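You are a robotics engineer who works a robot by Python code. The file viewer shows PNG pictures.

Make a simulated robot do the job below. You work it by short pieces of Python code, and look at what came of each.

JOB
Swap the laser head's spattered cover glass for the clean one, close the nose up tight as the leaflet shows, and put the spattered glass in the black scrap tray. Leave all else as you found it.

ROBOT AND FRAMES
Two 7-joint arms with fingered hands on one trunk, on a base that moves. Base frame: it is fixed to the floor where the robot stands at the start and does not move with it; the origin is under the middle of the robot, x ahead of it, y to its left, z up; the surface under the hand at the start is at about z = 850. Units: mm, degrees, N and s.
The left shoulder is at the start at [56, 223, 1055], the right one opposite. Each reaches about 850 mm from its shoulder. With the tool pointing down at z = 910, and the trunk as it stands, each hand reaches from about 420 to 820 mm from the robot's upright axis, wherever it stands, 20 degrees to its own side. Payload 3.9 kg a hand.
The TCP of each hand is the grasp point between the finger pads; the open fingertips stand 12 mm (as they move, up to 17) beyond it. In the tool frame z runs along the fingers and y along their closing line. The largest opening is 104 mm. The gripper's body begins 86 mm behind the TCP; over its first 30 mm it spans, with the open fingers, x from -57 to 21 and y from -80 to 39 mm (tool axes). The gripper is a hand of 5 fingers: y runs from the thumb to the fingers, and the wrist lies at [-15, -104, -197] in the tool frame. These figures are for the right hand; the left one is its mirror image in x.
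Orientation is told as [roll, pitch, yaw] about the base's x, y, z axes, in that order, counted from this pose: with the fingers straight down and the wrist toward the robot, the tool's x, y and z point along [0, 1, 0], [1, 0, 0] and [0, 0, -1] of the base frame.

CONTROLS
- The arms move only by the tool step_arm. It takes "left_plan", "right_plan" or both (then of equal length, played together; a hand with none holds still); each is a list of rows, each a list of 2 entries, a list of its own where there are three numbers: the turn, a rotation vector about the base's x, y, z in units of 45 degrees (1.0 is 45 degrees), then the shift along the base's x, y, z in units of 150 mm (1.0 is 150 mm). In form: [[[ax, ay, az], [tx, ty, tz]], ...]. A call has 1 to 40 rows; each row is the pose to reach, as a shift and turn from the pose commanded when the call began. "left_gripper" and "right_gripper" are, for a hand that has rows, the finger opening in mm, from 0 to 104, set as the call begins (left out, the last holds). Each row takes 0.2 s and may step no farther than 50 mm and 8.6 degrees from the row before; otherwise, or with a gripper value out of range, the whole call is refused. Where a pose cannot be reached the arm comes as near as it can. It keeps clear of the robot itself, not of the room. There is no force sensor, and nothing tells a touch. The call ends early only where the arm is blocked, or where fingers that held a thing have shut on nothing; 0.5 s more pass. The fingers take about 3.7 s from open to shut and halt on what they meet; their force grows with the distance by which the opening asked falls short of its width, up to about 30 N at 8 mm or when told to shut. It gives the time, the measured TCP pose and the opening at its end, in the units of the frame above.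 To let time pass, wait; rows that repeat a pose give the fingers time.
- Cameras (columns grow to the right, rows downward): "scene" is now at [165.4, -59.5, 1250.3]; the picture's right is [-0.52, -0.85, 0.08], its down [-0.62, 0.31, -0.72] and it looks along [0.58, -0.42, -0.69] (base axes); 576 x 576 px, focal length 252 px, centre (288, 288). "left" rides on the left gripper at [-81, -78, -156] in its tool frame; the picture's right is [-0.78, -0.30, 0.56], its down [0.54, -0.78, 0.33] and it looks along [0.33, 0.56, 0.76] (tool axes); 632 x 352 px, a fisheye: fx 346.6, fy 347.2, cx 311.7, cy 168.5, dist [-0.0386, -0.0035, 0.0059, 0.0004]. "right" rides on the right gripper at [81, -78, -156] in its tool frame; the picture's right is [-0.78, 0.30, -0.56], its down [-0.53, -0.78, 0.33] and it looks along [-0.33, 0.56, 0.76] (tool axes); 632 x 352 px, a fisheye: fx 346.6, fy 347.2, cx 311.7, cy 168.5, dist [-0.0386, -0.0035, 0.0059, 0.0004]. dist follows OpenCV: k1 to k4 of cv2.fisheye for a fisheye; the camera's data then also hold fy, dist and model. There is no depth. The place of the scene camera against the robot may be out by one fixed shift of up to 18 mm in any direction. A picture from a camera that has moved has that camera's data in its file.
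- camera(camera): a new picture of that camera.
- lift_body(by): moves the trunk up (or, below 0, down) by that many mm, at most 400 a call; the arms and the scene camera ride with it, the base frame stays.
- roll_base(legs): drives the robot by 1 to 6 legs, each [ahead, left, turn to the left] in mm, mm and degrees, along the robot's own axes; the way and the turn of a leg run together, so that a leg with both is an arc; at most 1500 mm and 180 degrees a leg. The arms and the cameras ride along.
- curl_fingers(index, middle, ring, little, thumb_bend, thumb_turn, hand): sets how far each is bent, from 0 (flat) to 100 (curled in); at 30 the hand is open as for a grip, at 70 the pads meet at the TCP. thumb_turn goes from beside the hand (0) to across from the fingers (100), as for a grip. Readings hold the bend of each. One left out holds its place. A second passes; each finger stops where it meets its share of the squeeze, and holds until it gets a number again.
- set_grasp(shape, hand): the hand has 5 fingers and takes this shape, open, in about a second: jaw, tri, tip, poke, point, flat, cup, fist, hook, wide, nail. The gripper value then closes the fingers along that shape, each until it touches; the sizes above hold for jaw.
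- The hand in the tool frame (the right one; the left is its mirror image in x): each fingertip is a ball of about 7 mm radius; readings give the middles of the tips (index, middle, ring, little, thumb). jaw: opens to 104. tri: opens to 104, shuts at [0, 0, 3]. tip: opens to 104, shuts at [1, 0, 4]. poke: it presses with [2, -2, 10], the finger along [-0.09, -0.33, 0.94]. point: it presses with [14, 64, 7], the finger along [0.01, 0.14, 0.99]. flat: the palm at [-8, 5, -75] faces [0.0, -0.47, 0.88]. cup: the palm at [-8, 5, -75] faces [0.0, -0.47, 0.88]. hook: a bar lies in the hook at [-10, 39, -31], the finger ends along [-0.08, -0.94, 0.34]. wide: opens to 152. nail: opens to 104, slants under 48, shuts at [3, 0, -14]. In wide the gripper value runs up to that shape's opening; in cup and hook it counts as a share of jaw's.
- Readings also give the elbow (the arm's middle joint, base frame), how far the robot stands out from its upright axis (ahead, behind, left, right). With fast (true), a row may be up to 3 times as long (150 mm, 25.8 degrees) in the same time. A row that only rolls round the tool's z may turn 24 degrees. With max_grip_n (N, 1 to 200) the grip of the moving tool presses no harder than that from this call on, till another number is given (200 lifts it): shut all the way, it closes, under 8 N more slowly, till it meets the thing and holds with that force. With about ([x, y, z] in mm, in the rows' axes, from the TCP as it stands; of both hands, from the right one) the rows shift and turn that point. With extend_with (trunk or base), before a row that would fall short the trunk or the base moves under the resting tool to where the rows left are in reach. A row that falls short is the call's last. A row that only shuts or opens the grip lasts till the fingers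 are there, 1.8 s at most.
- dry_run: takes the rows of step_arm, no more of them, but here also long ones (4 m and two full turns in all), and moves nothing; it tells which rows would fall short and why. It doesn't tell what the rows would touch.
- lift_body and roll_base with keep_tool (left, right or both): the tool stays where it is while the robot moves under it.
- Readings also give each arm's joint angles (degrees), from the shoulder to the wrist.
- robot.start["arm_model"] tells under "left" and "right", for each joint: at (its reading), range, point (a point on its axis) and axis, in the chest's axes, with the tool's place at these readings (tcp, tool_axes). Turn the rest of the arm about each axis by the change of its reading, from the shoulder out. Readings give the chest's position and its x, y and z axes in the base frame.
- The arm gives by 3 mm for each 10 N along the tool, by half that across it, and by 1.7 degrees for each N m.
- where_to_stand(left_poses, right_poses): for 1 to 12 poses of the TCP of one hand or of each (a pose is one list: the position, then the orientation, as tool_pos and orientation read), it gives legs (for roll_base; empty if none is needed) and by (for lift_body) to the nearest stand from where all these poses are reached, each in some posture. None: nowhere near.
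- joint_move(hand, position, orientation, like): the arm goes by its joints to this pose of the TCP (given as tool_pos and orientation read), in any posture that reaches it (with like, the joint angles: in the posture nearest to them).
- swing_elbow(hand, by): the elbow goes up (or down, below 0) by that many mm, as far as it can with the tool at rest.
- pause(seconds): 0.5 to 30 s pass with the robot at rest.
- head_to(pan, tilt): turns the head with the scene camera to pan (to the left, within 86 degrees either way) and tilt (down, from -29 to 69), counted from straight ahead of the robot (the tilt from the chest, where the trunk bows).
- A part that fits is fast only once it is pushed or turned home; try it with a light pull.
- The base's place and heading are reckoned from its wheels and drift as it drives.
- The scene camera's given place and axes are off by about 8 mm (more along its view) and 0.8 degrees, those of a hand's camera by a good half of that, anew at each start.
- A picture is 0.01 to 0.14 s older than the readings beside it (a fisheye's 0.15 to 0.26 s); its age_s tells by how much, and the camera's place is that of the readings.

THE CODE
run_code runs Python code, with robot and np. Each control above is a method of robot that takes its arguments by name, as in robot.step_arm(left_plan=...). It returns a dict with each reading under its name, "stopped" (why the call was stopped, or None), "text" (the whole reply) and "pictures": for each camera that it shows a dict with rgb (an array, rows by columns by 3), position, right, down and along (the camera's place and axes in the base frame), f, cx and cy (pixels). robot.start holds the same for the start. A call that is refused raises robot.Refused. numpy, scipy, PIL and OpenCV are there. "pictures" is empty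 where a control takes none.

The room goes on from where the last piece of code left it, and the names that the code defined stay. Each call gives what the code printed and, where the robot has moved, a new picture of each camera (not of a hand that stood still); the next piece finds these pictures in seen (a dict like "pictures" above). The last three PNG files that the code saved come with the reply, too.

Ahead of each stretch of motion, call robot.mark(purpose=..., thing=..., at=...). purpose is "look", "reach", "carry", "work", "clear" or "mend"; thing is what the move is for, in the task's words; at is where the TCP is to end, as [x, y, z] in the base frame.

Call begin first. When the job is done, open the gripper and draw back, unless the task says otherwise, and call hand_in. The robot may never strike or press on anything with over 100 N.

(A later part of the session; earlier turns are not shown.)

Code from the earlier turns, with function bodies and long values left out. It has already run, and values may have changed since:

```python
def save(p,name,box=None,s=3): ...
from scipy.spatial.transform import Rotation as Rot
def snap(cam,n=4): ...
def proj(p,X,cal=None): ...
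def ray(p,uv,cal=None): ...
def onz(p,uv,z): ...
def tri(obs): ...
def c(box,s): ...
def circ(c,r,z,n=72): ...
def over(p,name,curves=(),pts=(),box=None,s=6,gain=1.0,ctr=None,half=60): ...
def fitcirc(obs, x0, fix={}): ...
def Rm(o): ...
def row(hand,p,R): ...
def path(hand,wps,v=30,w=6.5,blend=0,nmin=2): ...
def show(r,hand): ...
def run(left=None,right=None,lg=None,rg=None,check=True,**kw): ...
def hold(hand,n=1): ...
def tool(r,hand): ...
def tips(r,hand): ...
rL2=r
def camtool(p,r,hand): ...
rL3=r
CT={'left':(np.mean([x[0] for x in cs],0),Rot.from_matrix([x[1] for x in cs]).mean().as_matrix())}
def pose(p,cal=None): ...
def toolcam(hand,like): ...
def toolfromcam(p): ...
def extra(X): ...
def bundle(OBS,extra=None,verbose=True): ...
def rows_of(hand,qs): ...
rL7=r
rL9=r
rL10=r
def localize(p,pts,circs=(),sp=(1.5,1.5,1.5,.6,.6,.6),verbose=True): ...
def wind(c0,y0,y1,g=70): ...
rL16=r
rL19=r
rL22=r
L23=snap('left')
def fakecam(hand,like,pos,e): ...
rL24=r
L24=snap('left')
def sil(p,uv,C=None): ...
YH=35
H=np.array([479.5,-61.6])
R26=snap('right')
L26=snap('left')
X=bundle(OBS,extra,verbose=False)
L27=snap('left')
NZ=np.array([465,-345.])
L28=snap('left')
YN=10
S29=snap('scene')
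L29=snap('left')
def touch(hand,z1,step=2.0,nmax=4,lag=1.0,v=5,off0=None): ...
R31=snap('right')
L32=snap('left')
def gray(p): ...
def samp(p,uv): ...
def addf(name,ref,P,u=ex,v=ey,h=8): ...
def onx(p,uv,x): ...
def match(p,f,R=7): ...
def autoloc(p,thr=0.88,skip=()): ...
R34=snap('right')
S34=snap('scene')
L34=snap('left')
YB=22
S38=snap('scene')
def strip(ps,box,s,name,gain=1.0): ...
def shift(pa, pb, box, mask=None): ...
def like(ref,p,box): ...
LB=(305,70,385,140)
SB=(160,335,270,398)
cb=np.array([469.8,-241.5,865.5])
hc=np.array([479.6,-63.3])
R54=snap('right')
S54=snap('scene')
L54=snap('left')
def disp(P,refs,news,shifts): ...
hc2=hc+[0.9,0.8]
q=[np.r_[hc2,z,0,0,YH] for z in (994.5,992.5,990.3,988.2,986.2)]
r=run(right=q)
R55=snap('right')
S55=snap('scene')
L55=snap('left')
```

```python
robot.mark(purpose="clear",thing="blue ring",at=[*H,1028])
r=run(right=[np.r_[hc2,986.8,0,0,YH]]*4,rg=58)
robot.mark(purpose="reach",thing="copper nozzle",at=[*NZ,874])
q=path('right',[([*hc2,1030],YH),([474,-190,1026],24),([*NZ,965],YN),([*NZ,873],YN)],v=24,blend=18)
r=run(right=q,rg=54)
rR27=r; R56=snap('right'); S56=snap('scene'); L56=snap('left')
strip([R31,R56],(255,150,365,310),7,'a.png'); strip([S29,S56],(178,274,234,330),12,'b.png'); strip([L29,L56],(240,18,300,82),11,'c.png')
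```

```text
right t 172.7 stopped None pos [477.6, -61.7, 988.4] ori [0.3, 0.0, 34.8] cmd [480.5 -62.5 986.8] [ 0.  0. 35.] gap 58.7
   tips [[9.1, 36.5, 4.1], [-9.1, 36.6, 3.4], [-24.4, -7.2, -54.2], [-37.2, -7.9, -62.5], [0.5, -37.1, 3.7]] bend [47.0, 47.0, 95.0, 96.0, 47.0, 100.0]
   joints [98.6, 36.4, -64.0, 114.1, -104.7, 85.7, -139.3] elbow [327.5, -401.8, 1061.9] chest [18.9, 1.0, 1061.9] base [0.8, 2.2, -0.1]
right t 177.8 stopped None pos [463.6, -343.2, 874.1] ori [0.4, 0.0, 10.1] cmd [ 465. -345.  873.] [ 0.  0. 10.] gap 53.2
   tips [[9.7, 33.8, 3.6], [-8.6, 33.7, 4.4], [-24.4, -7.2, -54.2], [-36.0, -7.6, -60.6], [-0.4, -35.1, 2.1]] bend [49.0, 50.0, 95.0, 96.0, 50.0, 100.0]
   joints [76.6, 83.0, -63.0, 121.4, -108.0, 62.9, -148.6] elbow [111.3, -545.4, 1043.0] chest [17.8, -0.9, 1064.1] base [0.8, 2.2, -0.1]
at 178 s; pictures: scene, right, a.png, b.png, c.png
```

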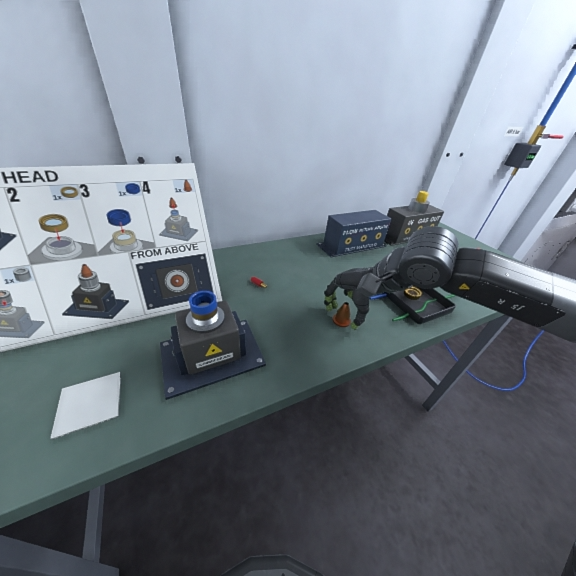

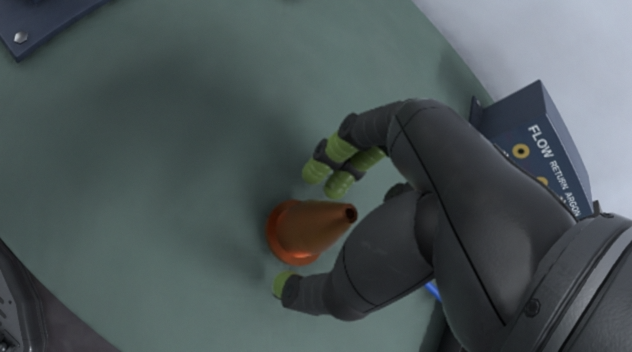

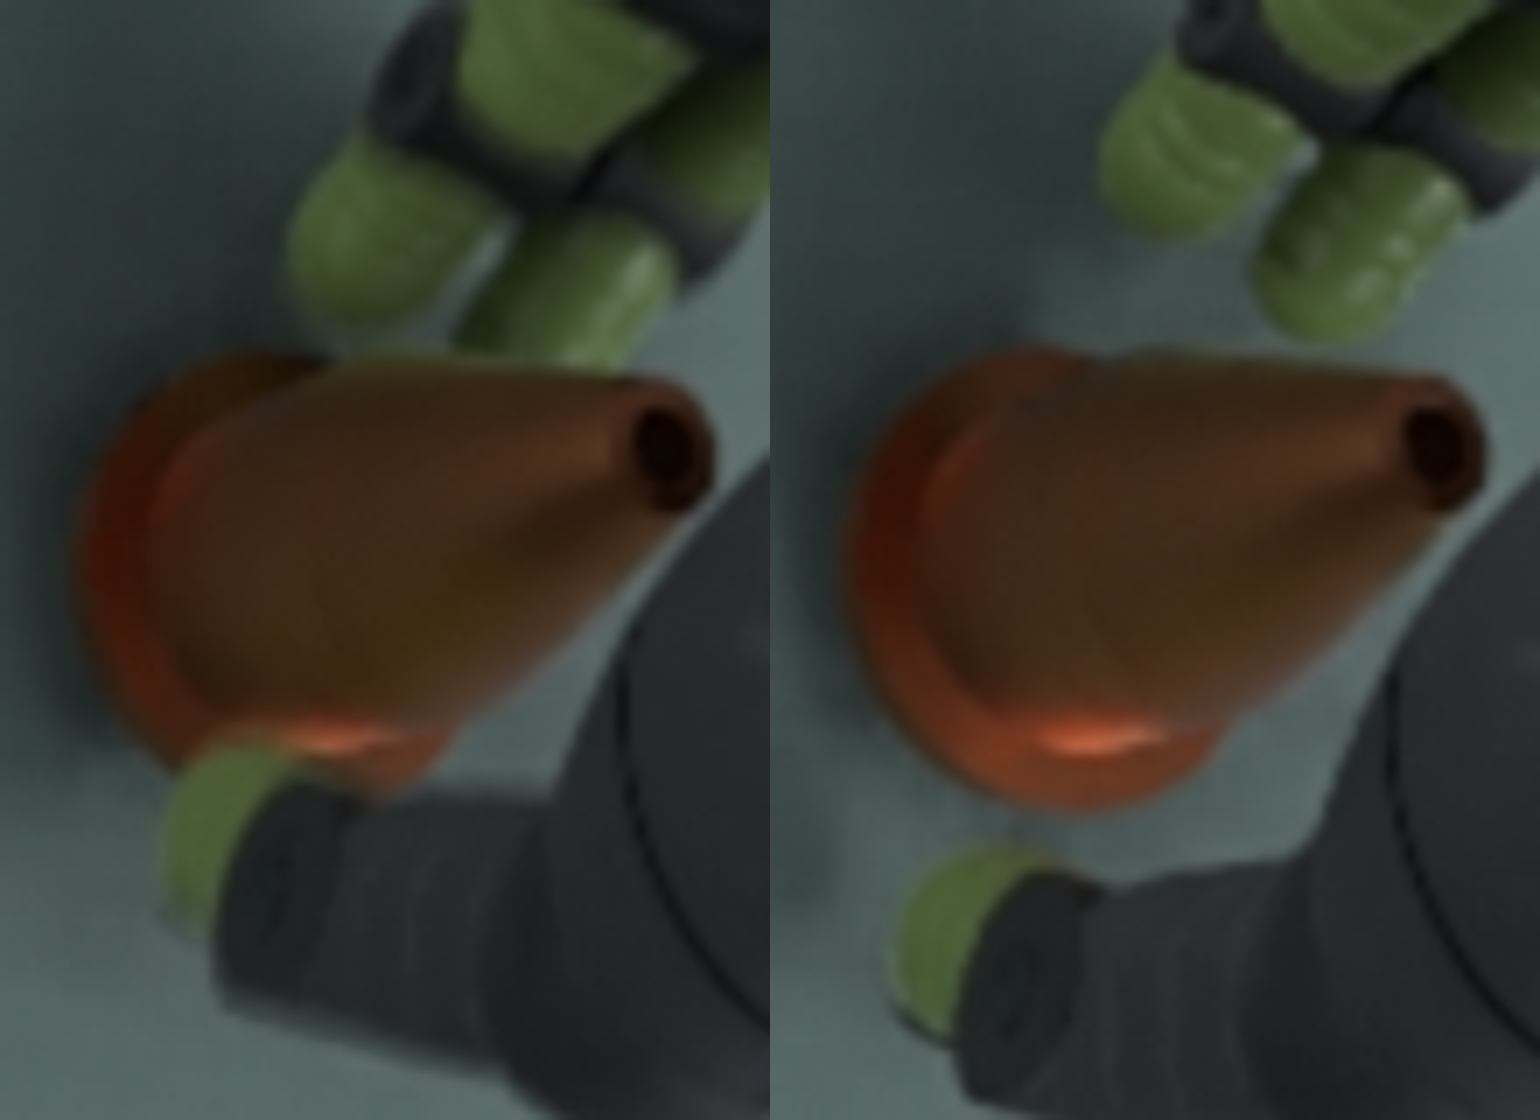

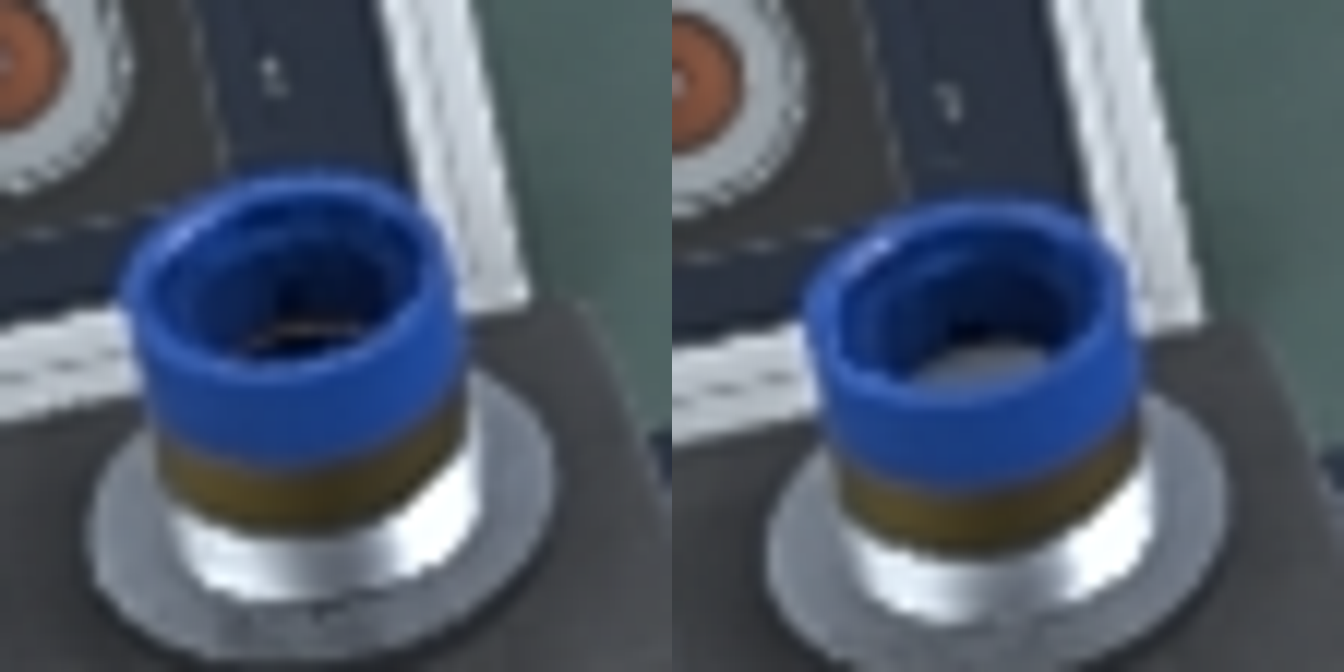

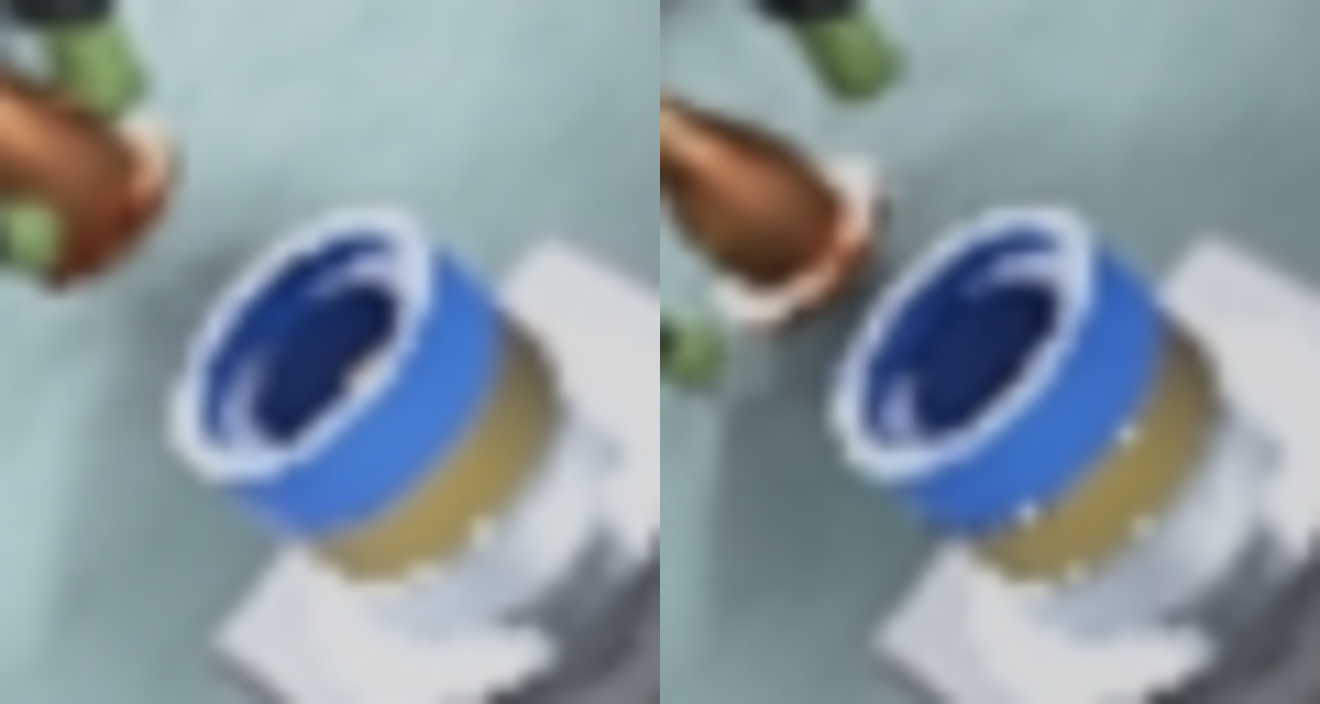

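```python
r=run(right=hold('right',1),rg=0,max_grip_n=14)
if r['right_finger_gap']>26: r=run(right=hold('right',1))
R57=snap('right')
assert 18<r['right_finger_gap']<26
robot.mark(purpose="carry",thing="copper nozzle (onto the blue ring)",at=[*H,1010.5])
hc=np.array([479.3,-63.8])
q=path('right',[([*NZ,960],YN),([474,-190,1044],24),([*hc,1046],YH),([*hc,1017.5],YH)],v=24,blend=18)
r=run(right=q)
rR28=r; R58=snap('right'); S58=snap('scene'); L58=snap('left'); t58=autoloc(R58)
strip([L26,L27,L58],(230,10,300,82),8,'a.png'); strip([R26,R58],(240,170,365,300),6,'c.png')
over(like(S38,S58,SB),'b.png',[circ(H,20,992.6),circ(H,20,1004)],pts=[X['tip'],X['tip']+[0,0,8]],box=(174,250,234,330),s=12)
```

```text
right t 180.0 stopped None pos [463.8, -343.2, 874.2] ori [0.4, 0.0, 10.0] cmd [ 465. -345.  873.] [ 0.  0. 10.] gap 22.3
   tips [[8.9, 17.2, 3.5], [-7.3, 17.6, 4.6], [-23.8, -6.7, -60.5], [-35.9, -8.0, -67.2], [1.3, -20.0, 2.5]] bend [62.0, 62.0, 99.0, 100.0, 61.0, 100.0]
   joints [76.6, 83.0, -63.0, 121.4, -108.0, 62.9, -148.5] elbow [111.3, -545.4, 1043.0] chest [17.8, -0.9, 1064.1] base [0.8, 2.2, -0.1]
right t 185.2 stopped None pos [476.1, -61.4, 1018.9] ori [0.2, -0.1, 35.0] cmd [ 479.3  -63.8 1017.5] [ 0.  0. 35.] gap 21.8
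   tips [[8.9, 17.2, 3.5], [-8.3, 18.6, 3.7], [-25.3, -4.5, -65.7], [-36.6, -4.1, -71.2], [-0.1, -19.9, 3.5]] bend [62.0, 62.0, 100.0, 100.0, 61.0, 100.0]
   joints [102.0, 35.5, -62.5, 111.9, -101.3, 87.8, -140.1] elbow [334.5, -401.4, 1080.4] chest [19.1, 0.9, 1063.4] base [0.8, 2.2, -0.1]
loc [ 478.1   -61.31 1018.02] [ 0.27 -0.28 34.88] {'scrNL': 0.1, 'scrFL': 0.1, 'wNR': 0.1, 'wFR': 0.2, 'wNL': 0.1, 'wFL': 0.1, 'lfNL': 0.1, 'lfFL': 0.1, 'boxFL': 0.1, 'boxNR': 0.4, 'boxNL': 0.4, 'label': 0.1}
b.png box (174, 250, 234, 330) s 12
at 185 s; pictures: scene, right, a.png, c.png, b.png
```

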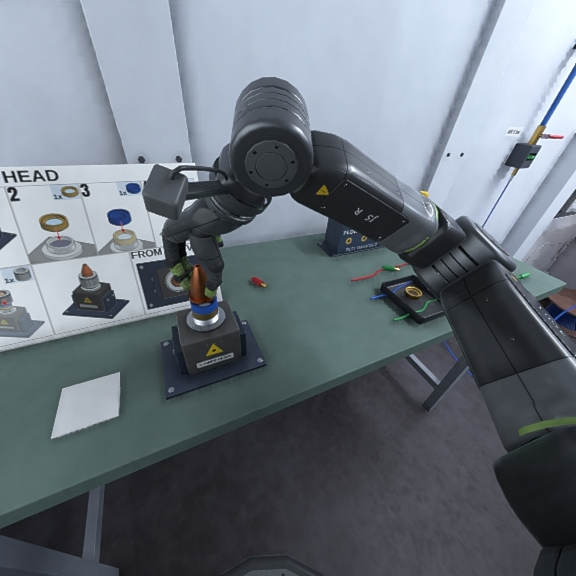

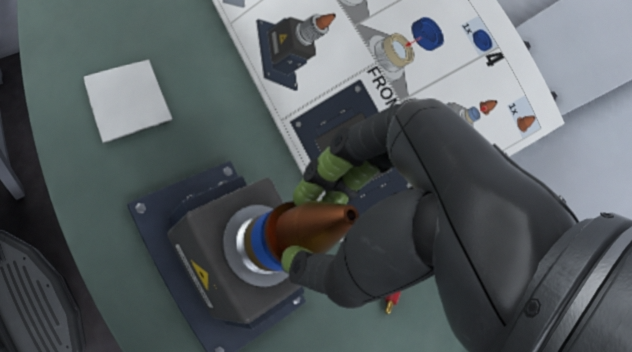

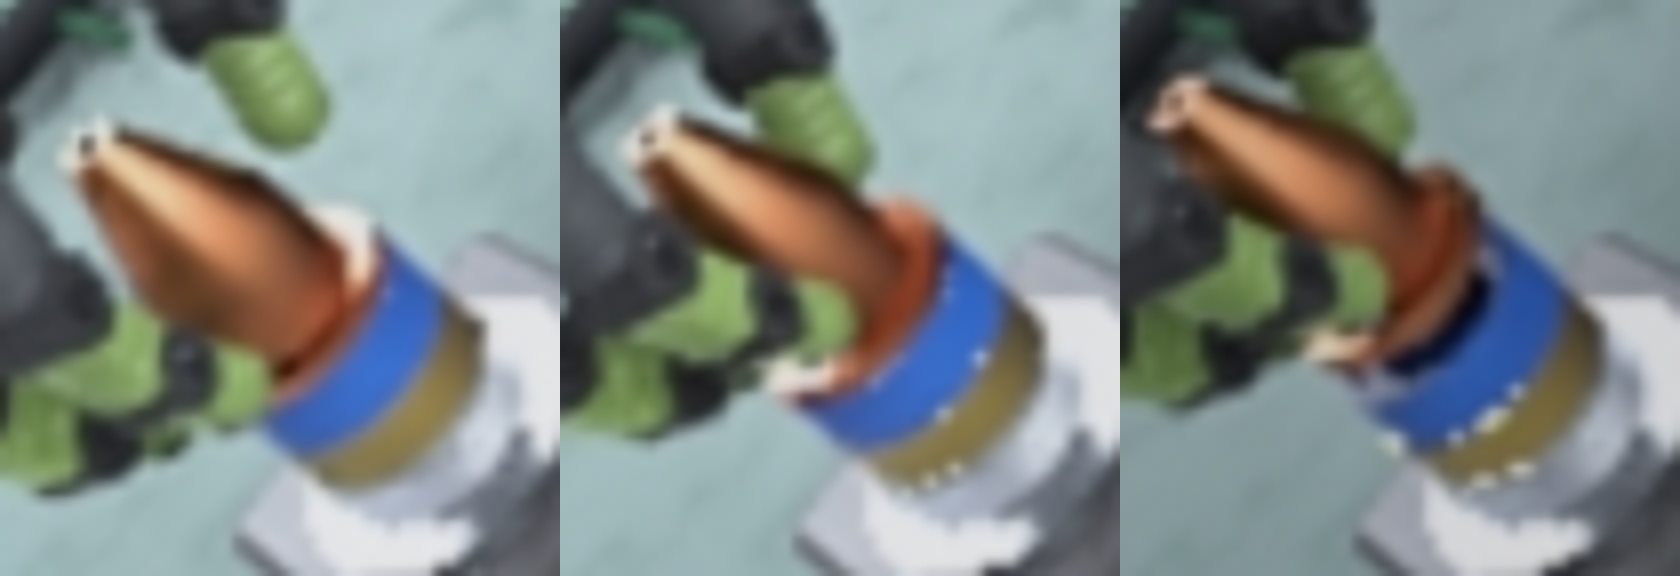

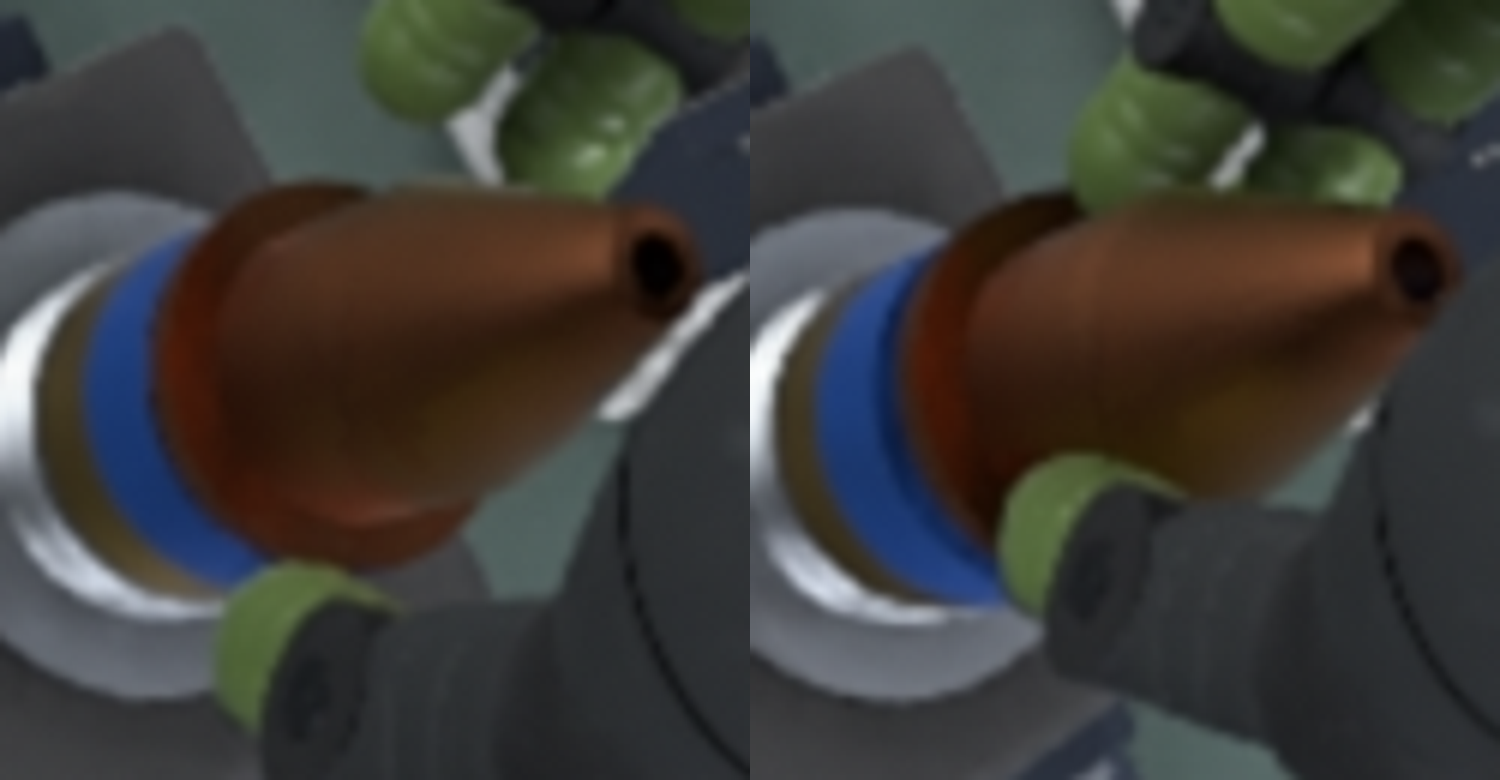

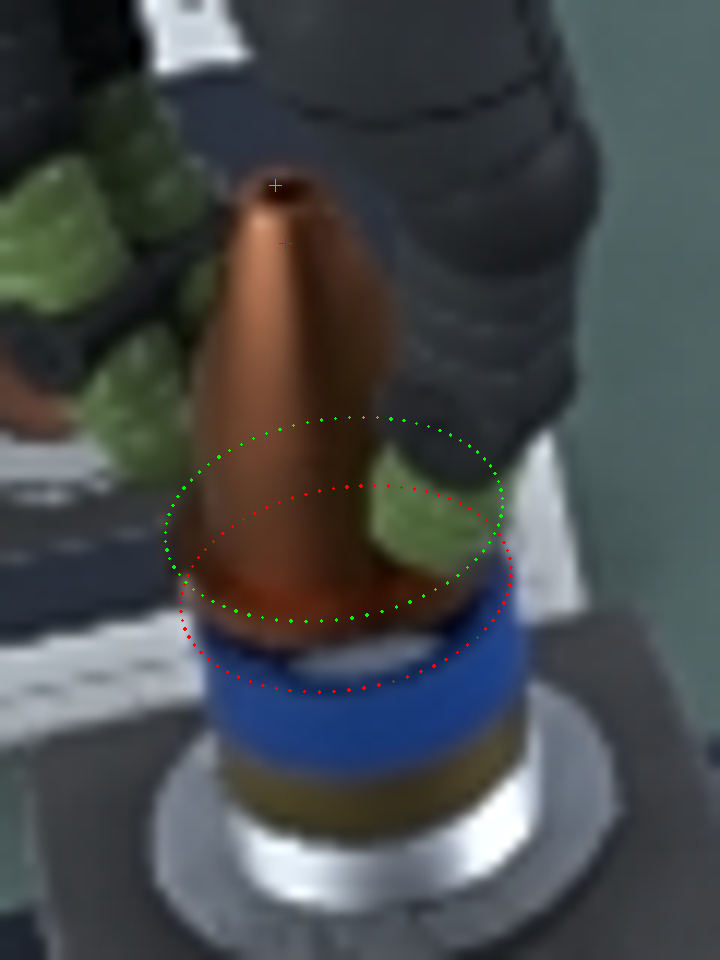

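```python
def disp2(P,A,Bq,shifts):
    Q,e=tri([(b_,proj(a_,P)[0]+np.array(s)) for a_,b_,s in zip(A,Bq,shifts)]); return Q-np.array(P),e
print('flange',disp2([*H,995],[like(L24,L27,LB),R26],[like(L24,L58,LB),R58],[np.array([-23,-29])/8,np.array([-1,11])/6]))
print('tip',disp2(X['tip'],[like(L24,L26,LB),R26],[like(L24,L58,LB),R58],[np.array([-28,-42])/8,np.array([11,5])/6]))
print('tip abs',tri([(like(L24,L58,LB),c((230,10),8)(60,103)),(R58,c((240,170),6)(667,268)),(like(S38,S58,SB),c((174,250),12)(286,189))]),X['tip'])
strip([L27,L58],(240,18,300,82),13,'a.png')
```

```text
flange (array([-1.59, -0.85,  6.25]), [array([ 0.3, -0.1]), array([ 0.8, -0.1])])
tip (array([-2.32, -0.88,  8.15]), [array([ 0., -0.]), array([ 0.1, -0. ])])
tip abs (array([ 478.06,  -62.05, 1052.82]), [array([ 0.1, -0.1]), array([ 1. , -0.2]), array([-0. ,  0.2])]) [ 479.73  -61.14 1044.75]
at 185 s; pictures: a.png
```

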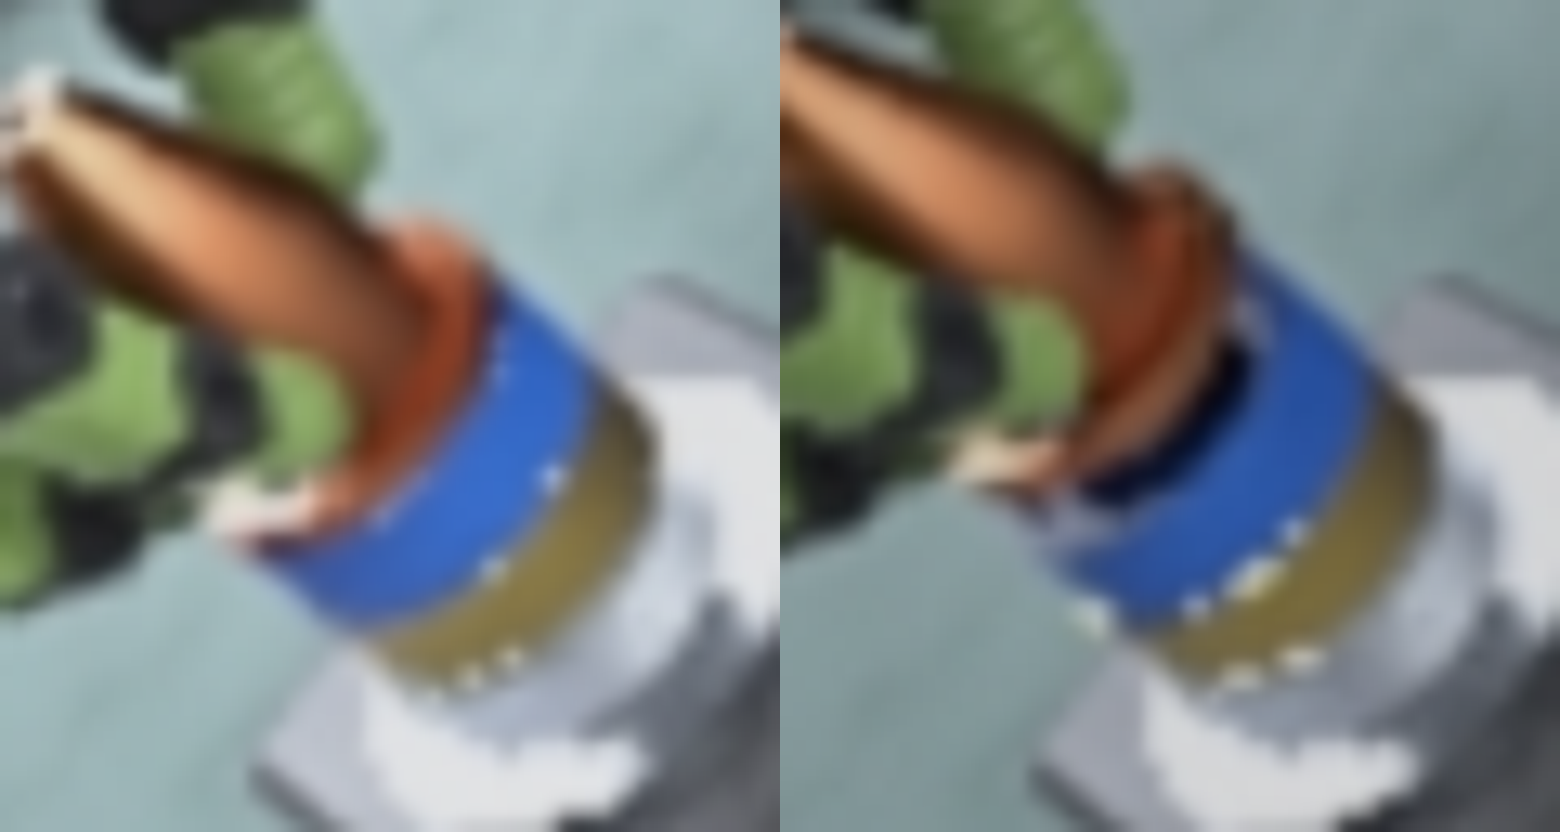

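```python
hc2=hc+[1.7,0.7]
q=[np.r_[hc2,z,0,0,YH] for z in (1016.8,1015,1012.8,1010.6,1008.4)]
r=run(right=q)
rR29=r; R59=snap('right'); S59=snap('scene'); L59=snap('left'); t59=autoloc(R59)
strip([L26,L59],(230,10,300,82),11,'a.png'); strip([R26,R59],(240,170,365,300),6,'c.png')
over(like(S38,S59,SB),'b.png',[circ(H,20,992.6)],pts=[X['tip']],box=(174,250,234,330),s=12)
```

```text
right t 186.6 stopped None pos [478.8, -63.1, 1008.8] ori [0.2, -0.2, 34.9] cmd [ 481.   -63.1 1008.4] [ 0.  0. 35.] gap 21.8
   tips [[8.9, 17.2, 3.5], [-8.3, 18.6, 3.7], [-25.3, -4.5, -65.7], [-36.6, -4.1, -71.2], [-0.1, -19.9, 3.5]] bend [62.0, 62.0, 100.0, 100.0, 61.0, 100.0]
   joints [100.9, 35.7, -63.0, 112.2, -102.4, 87.0, -140.2] elbow [331.1, -400.2, 1075.5] chest [19.0, 0.9, 1063.4] base [0.8, 2.2, -0.1]
loc [ 480.28  -61.79 1010.14] [ 0.2  -0.25 34.85] {'scrNL': 0.1, 'scrFL': 0.1, 'wNR': 0.3, 'wFR': 0.2, 'wNL': 0.1, 'wFL': 0.1, 'lfNL': 0.1, 'lfFL': 0.1, 'boxFL': 0.4, 'boxNR': 0.4, 'boxNL': 0.4, 'label': 0.0}
b.png box (174, 250, 234, 330) s 12
at 187 s; pictures: scene, right, a.png, c.png, b.png
```

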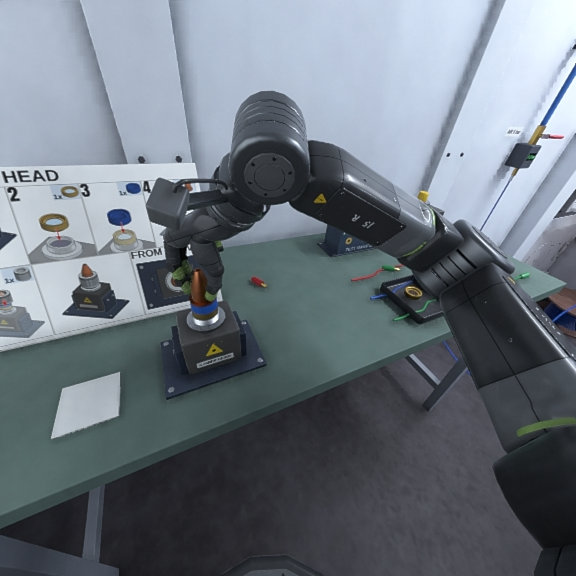

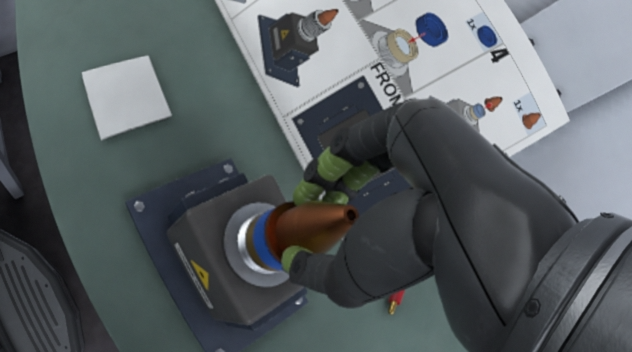

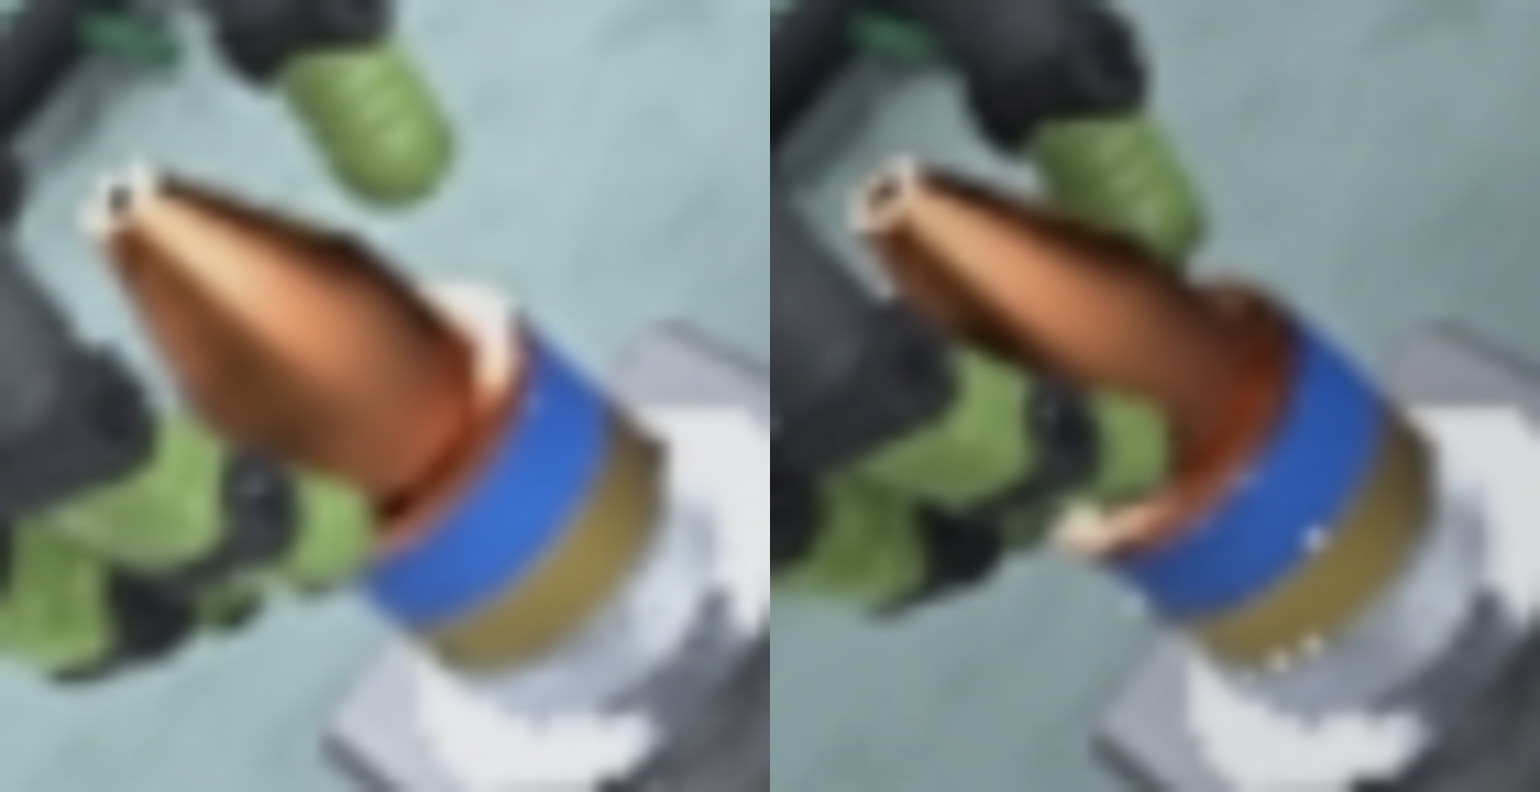

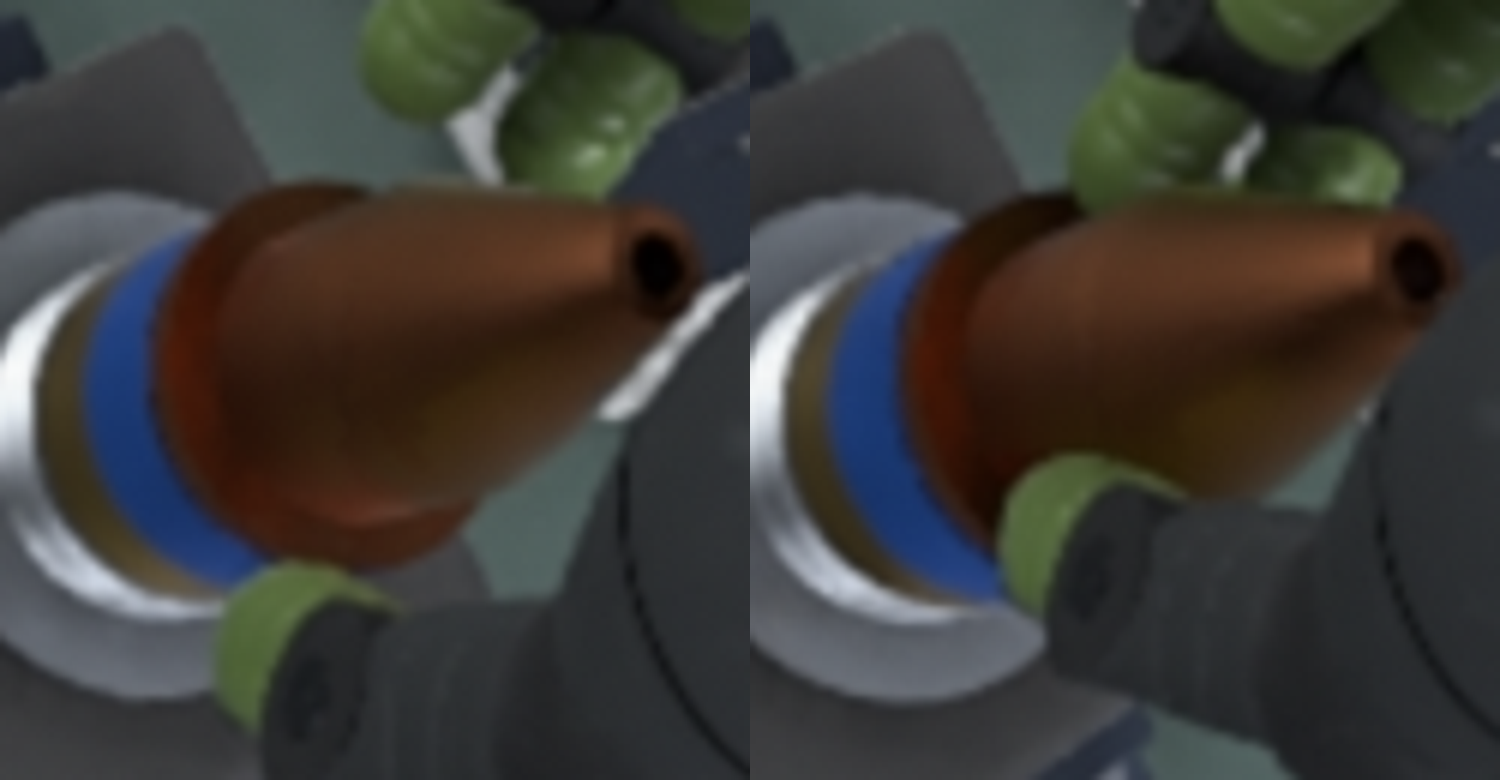

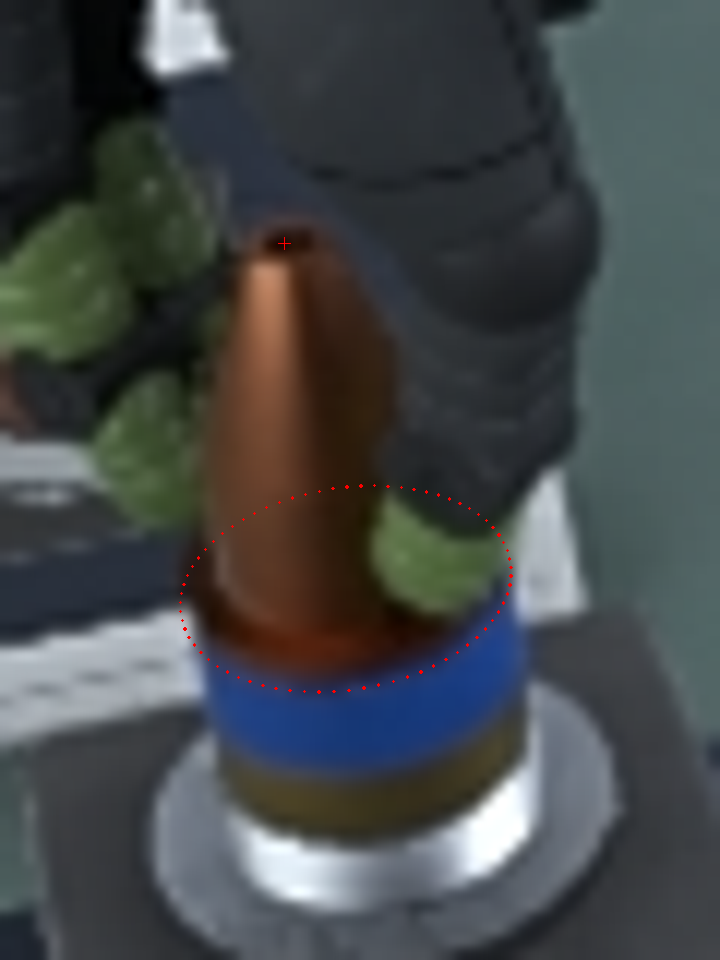

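```python
for pos in [(455,-315,1175),(440,-350,1100),(420,-350,1100),(440,-330,1130),(400,-340,1090)]:
    for y in [0,10,18]:
        p=fakecam('right',R59,pos,[0,0,y])
        print(pos,y,p['position'].round(),proj(p,[[*H,955],[*H,1045],[*H,1090]]).round().tolist(),round(np.linalg.norm(p['position']-[*H,1000])))
# distance of left camera from forearm axis in logged poses
for rr in [rL2,rL3,rL7,rL22,rL19,rL16,rL9,rL10,rL24]:
    t,R=tool(rr,'left'); w=t+R@np.array([15,-104,-197]); e=np.array(rr['left_elbow']); cam=t+R@CT['left'][0]
    u=(w-e)/np.linalg.norm(w-e); s=np.clip((cam-e)@u,0,np.linalg.norm(w-e)); print(rr['left_orientation'][2],round(np.linalg.norm(cam-e-s*u)))
```

```text
(455, -315, 1175) 0 [ 377. -234. 1330.] [[35.0, 125.0], [24.0, 81.0], [18.0, 52.0]] 386
(455, -315, 1175) 10 [ 364. -248. 1330.] [[61.0, 101.0], [58.0, 55.0], [58.0, 24.0]] 396
(455, -315, 1175) 18 [ 356. -261. 1330.] [[84.0, 87.0], [87.0, 40.0], [91.0, 9.0]] 405
(440, -350, 1100) 0 [ 362. -269. 1255.] [[15.0, 62.0], [5.0, -1.0], [2.0, -44.0]] 349
(440, -350, 1100) 10 [ 349. -283. 1255.] [[53.0, 37.0], [54.0, -28.0], [58.0, -69.0]] 362
(440, -350, 1100) 18 [ 341. -296. 1255.] [[84.0, 22.0], [94.0, -41.0], [102.0, -80.0]] 373
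(420, -350, 1100) 0 [ 342. -269. 1255.] [[28.0, 50.0], [23.0, -15.0], [23.0, -57.0]] 356
(420, -350, 1100) 10 [ 329. -283. 1255.] [[67.0, 27.0], [72.0, -37.0], [79.0, -77.0]] 370
(420, -350, 1100) 18 [ 321. -296. 1255.] [[99.0, 15.0], [112.0, -47.0], [122.0, -85.0]] 381
(440, -330, 1130) 0 [ 362. -249. 1285.] [[29.0, 88.0], [20.0, 33.0], [17.0, -5.0]] 360
(440, -330, 1130) 10 [ 349. -263. 1285.] [[62.0, 64.0], [63.0, 7.0], [66.0, -30.0]] 373
(440, -330, 1130) 18 [ 341. -276. 1285.] [[90.0, 50.0], [98.0, -6.0], [105.0, -42.0]] 383
(400, -340, 1090) 0 [ 322. -259. 1245.] [[46.0, 36.0], [46.0, -31.0], [50.0, -75.0]] 351
(400, -340, 1090) 10 [ 309. -273. 1245.] [[86.0, 17.0], [96.0, -48.0], [106.0, -89.0]] 366
(400, -340, 1090) 18 [ 301. -286. 1245.] [[119.0, 8.0], [136.0, -55.0], [149.0, -92.0]] 377
-140.0 19
-149.9 16
-144.9 19
-70.0 108
-60.1 108
-40.2 108
0.0 108
65.0 108
-109.7 3
at 187 s; pictures: none, as the robot has not moved
```

```python
RP=np.array([465,-325,1160.])
robot.mark(purpose="clear",thing="copper nozzle",at=RP.tolist())
r=run(right=[np.r_[hc2,1009,0,0,YH]]*4,rg=58)
q=path('right',[([*hc2,1090],YH),(RP,5)],v=26,blend=18)
r=run(right=q)
rR30=r; R60=snap('right'); S60=snap('scene'); L60=snap('left')
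strip([L24,L60],(230,10,300,82),11,'a.png')
am=robot.start['arm_model']['left']
def camclear(j6,j7):
    at=np.array(am['at']); P=np.array(am['point']); A=np.array(am['axis'])
    cam=np.array(am['tcp'])+np.array(am['tool_axes']).T@CT['left'][0]
    for i,a_ in ((6,j7),(5,j6)): cam=P[i]+Rot.from_rotvec(A[i]*np.radians(a_-at[i])).apply(cam-P[i])
    e,w=P[3],P[5]; u=(w-e)/np.linalg.norm(w-e); s=np.clip((cam-e)@u,0,np.linalg.norm(w-e)); return np.linalg.norm(cam-e-s*u)
for y in range(-70,-151,-10):
    f=(y+70)/-75; print(y,round(camclear(-63-42*f,4.6-85.6*f)))
```

```text
right t 188.8 stopped None pos [478.8, -63.0, 1008.6] ori [0.2, -0.2, 35.0] cmd [ 481.   -63.1 1009. ] [ 0.  0. 35.] gap 58.5
   tips [[9.0, 35.9, 4.1], [-8.7, 35.5, 4.1], [-24.9, -7.1, -55.2], [-35.9, -8.1, -62.2], [0.6, -36.9, 2.1]] bend [48.0, 48.0, 95.0, 96.0, 47.0, 100.0]
   joints [100.9, 35.7, -63.1, 112.1, -102.4, 87.0, -140.3] elbow [331.1, -400.2, 1075.5] chest [19.0, 0.9, 1063.4] base [0.8, 2.2, -0.1]
right t 193.1 stopped None pos [463.1, -325.1, 1159.7] ori [-0.1, 0.1, 5.1] cmd [ 465. -325. 1160.] [0. 0. 5.] gap 58.5
   tips [[9.0, 35.9, 4.1], [-8.7, 35.5, 4.1], [-24.9, -7.1, -55.2], [-35.9, -8.1, -62.2], [0.6, -36.9, 2.1]] bend [48.0, 48.0, 95.0, 96.0, 47.0, 100.0]
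   joints [122.8, 59.9, -61.0, 97.2, -92.0, 106.3, -148.5] elbow [219.3, -501.6, 1140.1] chest [17.8, -0.6, 1063.1] base [0.8, 2.2, -0.1]
-70 108
-80 108
-90 106
-100 99
-110 88
-120 72
-130 54
-140 36
-150 22
at 193 s; pictures: scene, right, a.png
```

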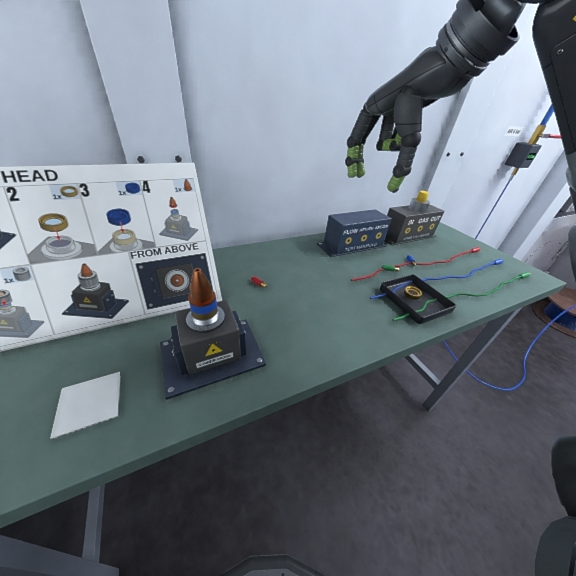

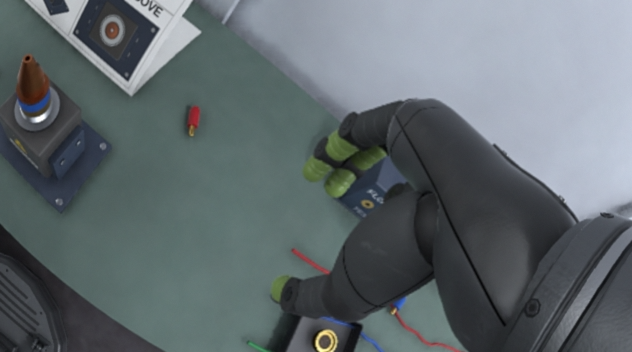

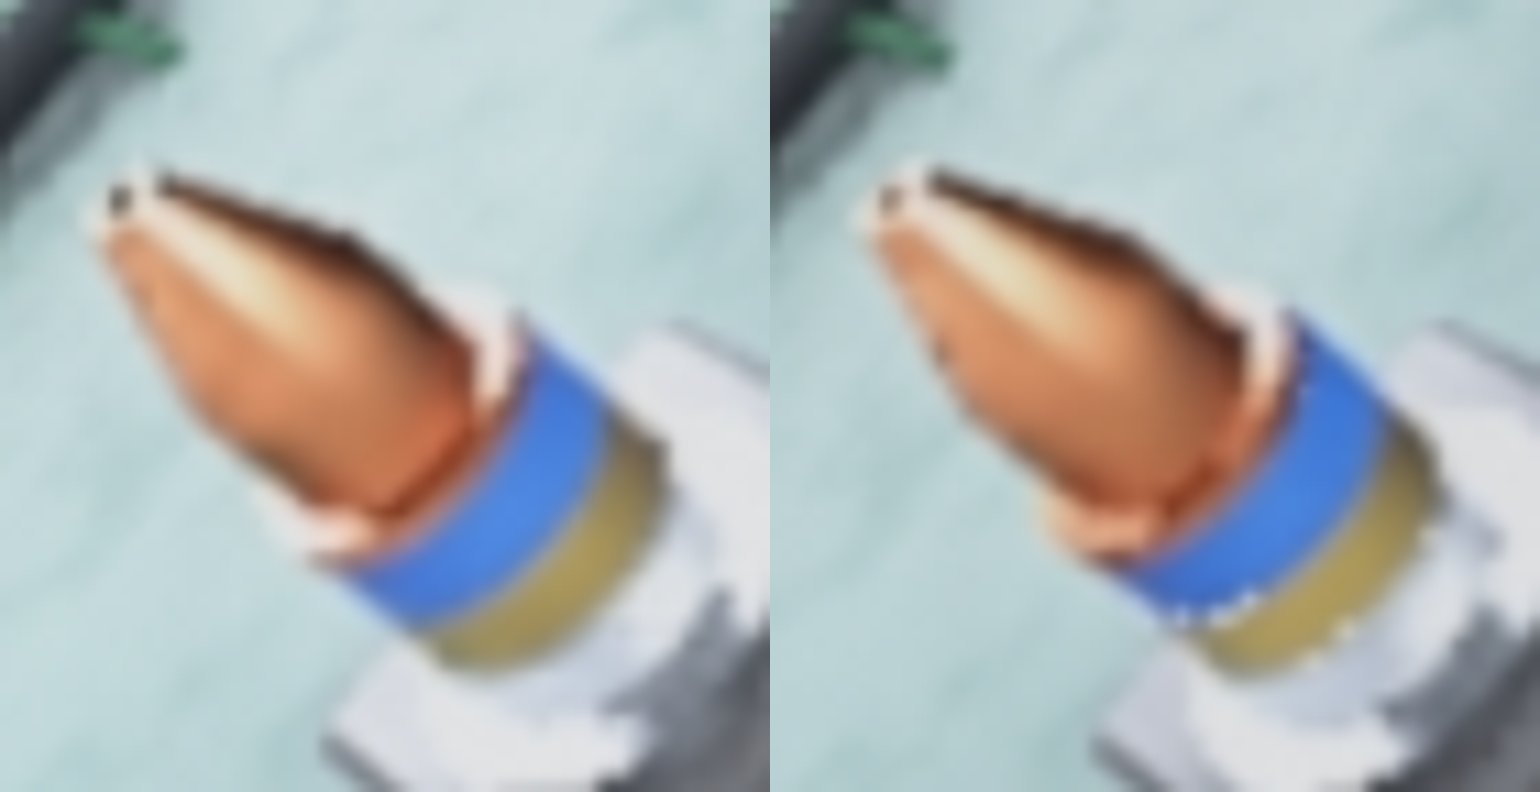

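```python
robot.mark(purpose="carry",thing="nose nut (onto the head)",at=[*H,991])
nc=np.array([480.2,-63.3])
q=path('left',[([*nc,1100],-70),([*nc,1078],-70)],v=26,blend=12)
r=run(left=q)
L61=snap('left'); S61=snap('scene'); R61=snap('right'); t=autoloc(L61,thr=0.75)
print(toolfromcam(L23))
strip([L23,L61],(240,160,420,320),4,'a.png')
over(like(S38,S61,SB),'b.png',[circ(H,26.8,1078.5-29),circ(H,26.8,1078.5+13.5)],pts=[X['tip']],box=(154,220,244,330),s=9)
```

```text
left t 197.4 stopped None pos [479.8, -61.5, 1079.9] ori [0.1, 0.0, -70.2] cmd [ 480.2  -63.3 1078. ] [  0.   0. -70.] gap 41.4
   tips [[-9.0, 29.7, 3.4], [8.0, 31.0, 3.7], [25.0, -4.6, -65.8], [36.7, -5.2, -69.6], [-0.9, -29.8, 3.1]] bend [52.0, 52.0, 100.0, 100.0, 55.0, 100.0]
   joints [132.3, 18.9, -95.9, 85.1, 123.1, -60.7, -4.1] elbow [322.3, 310.3, 1224.9] chest [18.9, -1.6, 1062.0] base [0.8, 2.2, -0.1]
loc [ 479.46  -61.41 1078.94] [  0.4    0.04 -70.16] {'scrNL': 0.4, 'scrFL': 0.4, 'scrNR': 0.4, 'boxFL': 0.5, 'boxNR': 0.1, 'boxNL': 0.4, 'label': 0.4}
(array([ 479.33,  -60.82, 1022.57]), array([ -0.12,   0.4 , -70.11]))
b.png box (154, 220, 244, 330) s 9
at 197 s; pictures: scene, left, a.png, b.png
```

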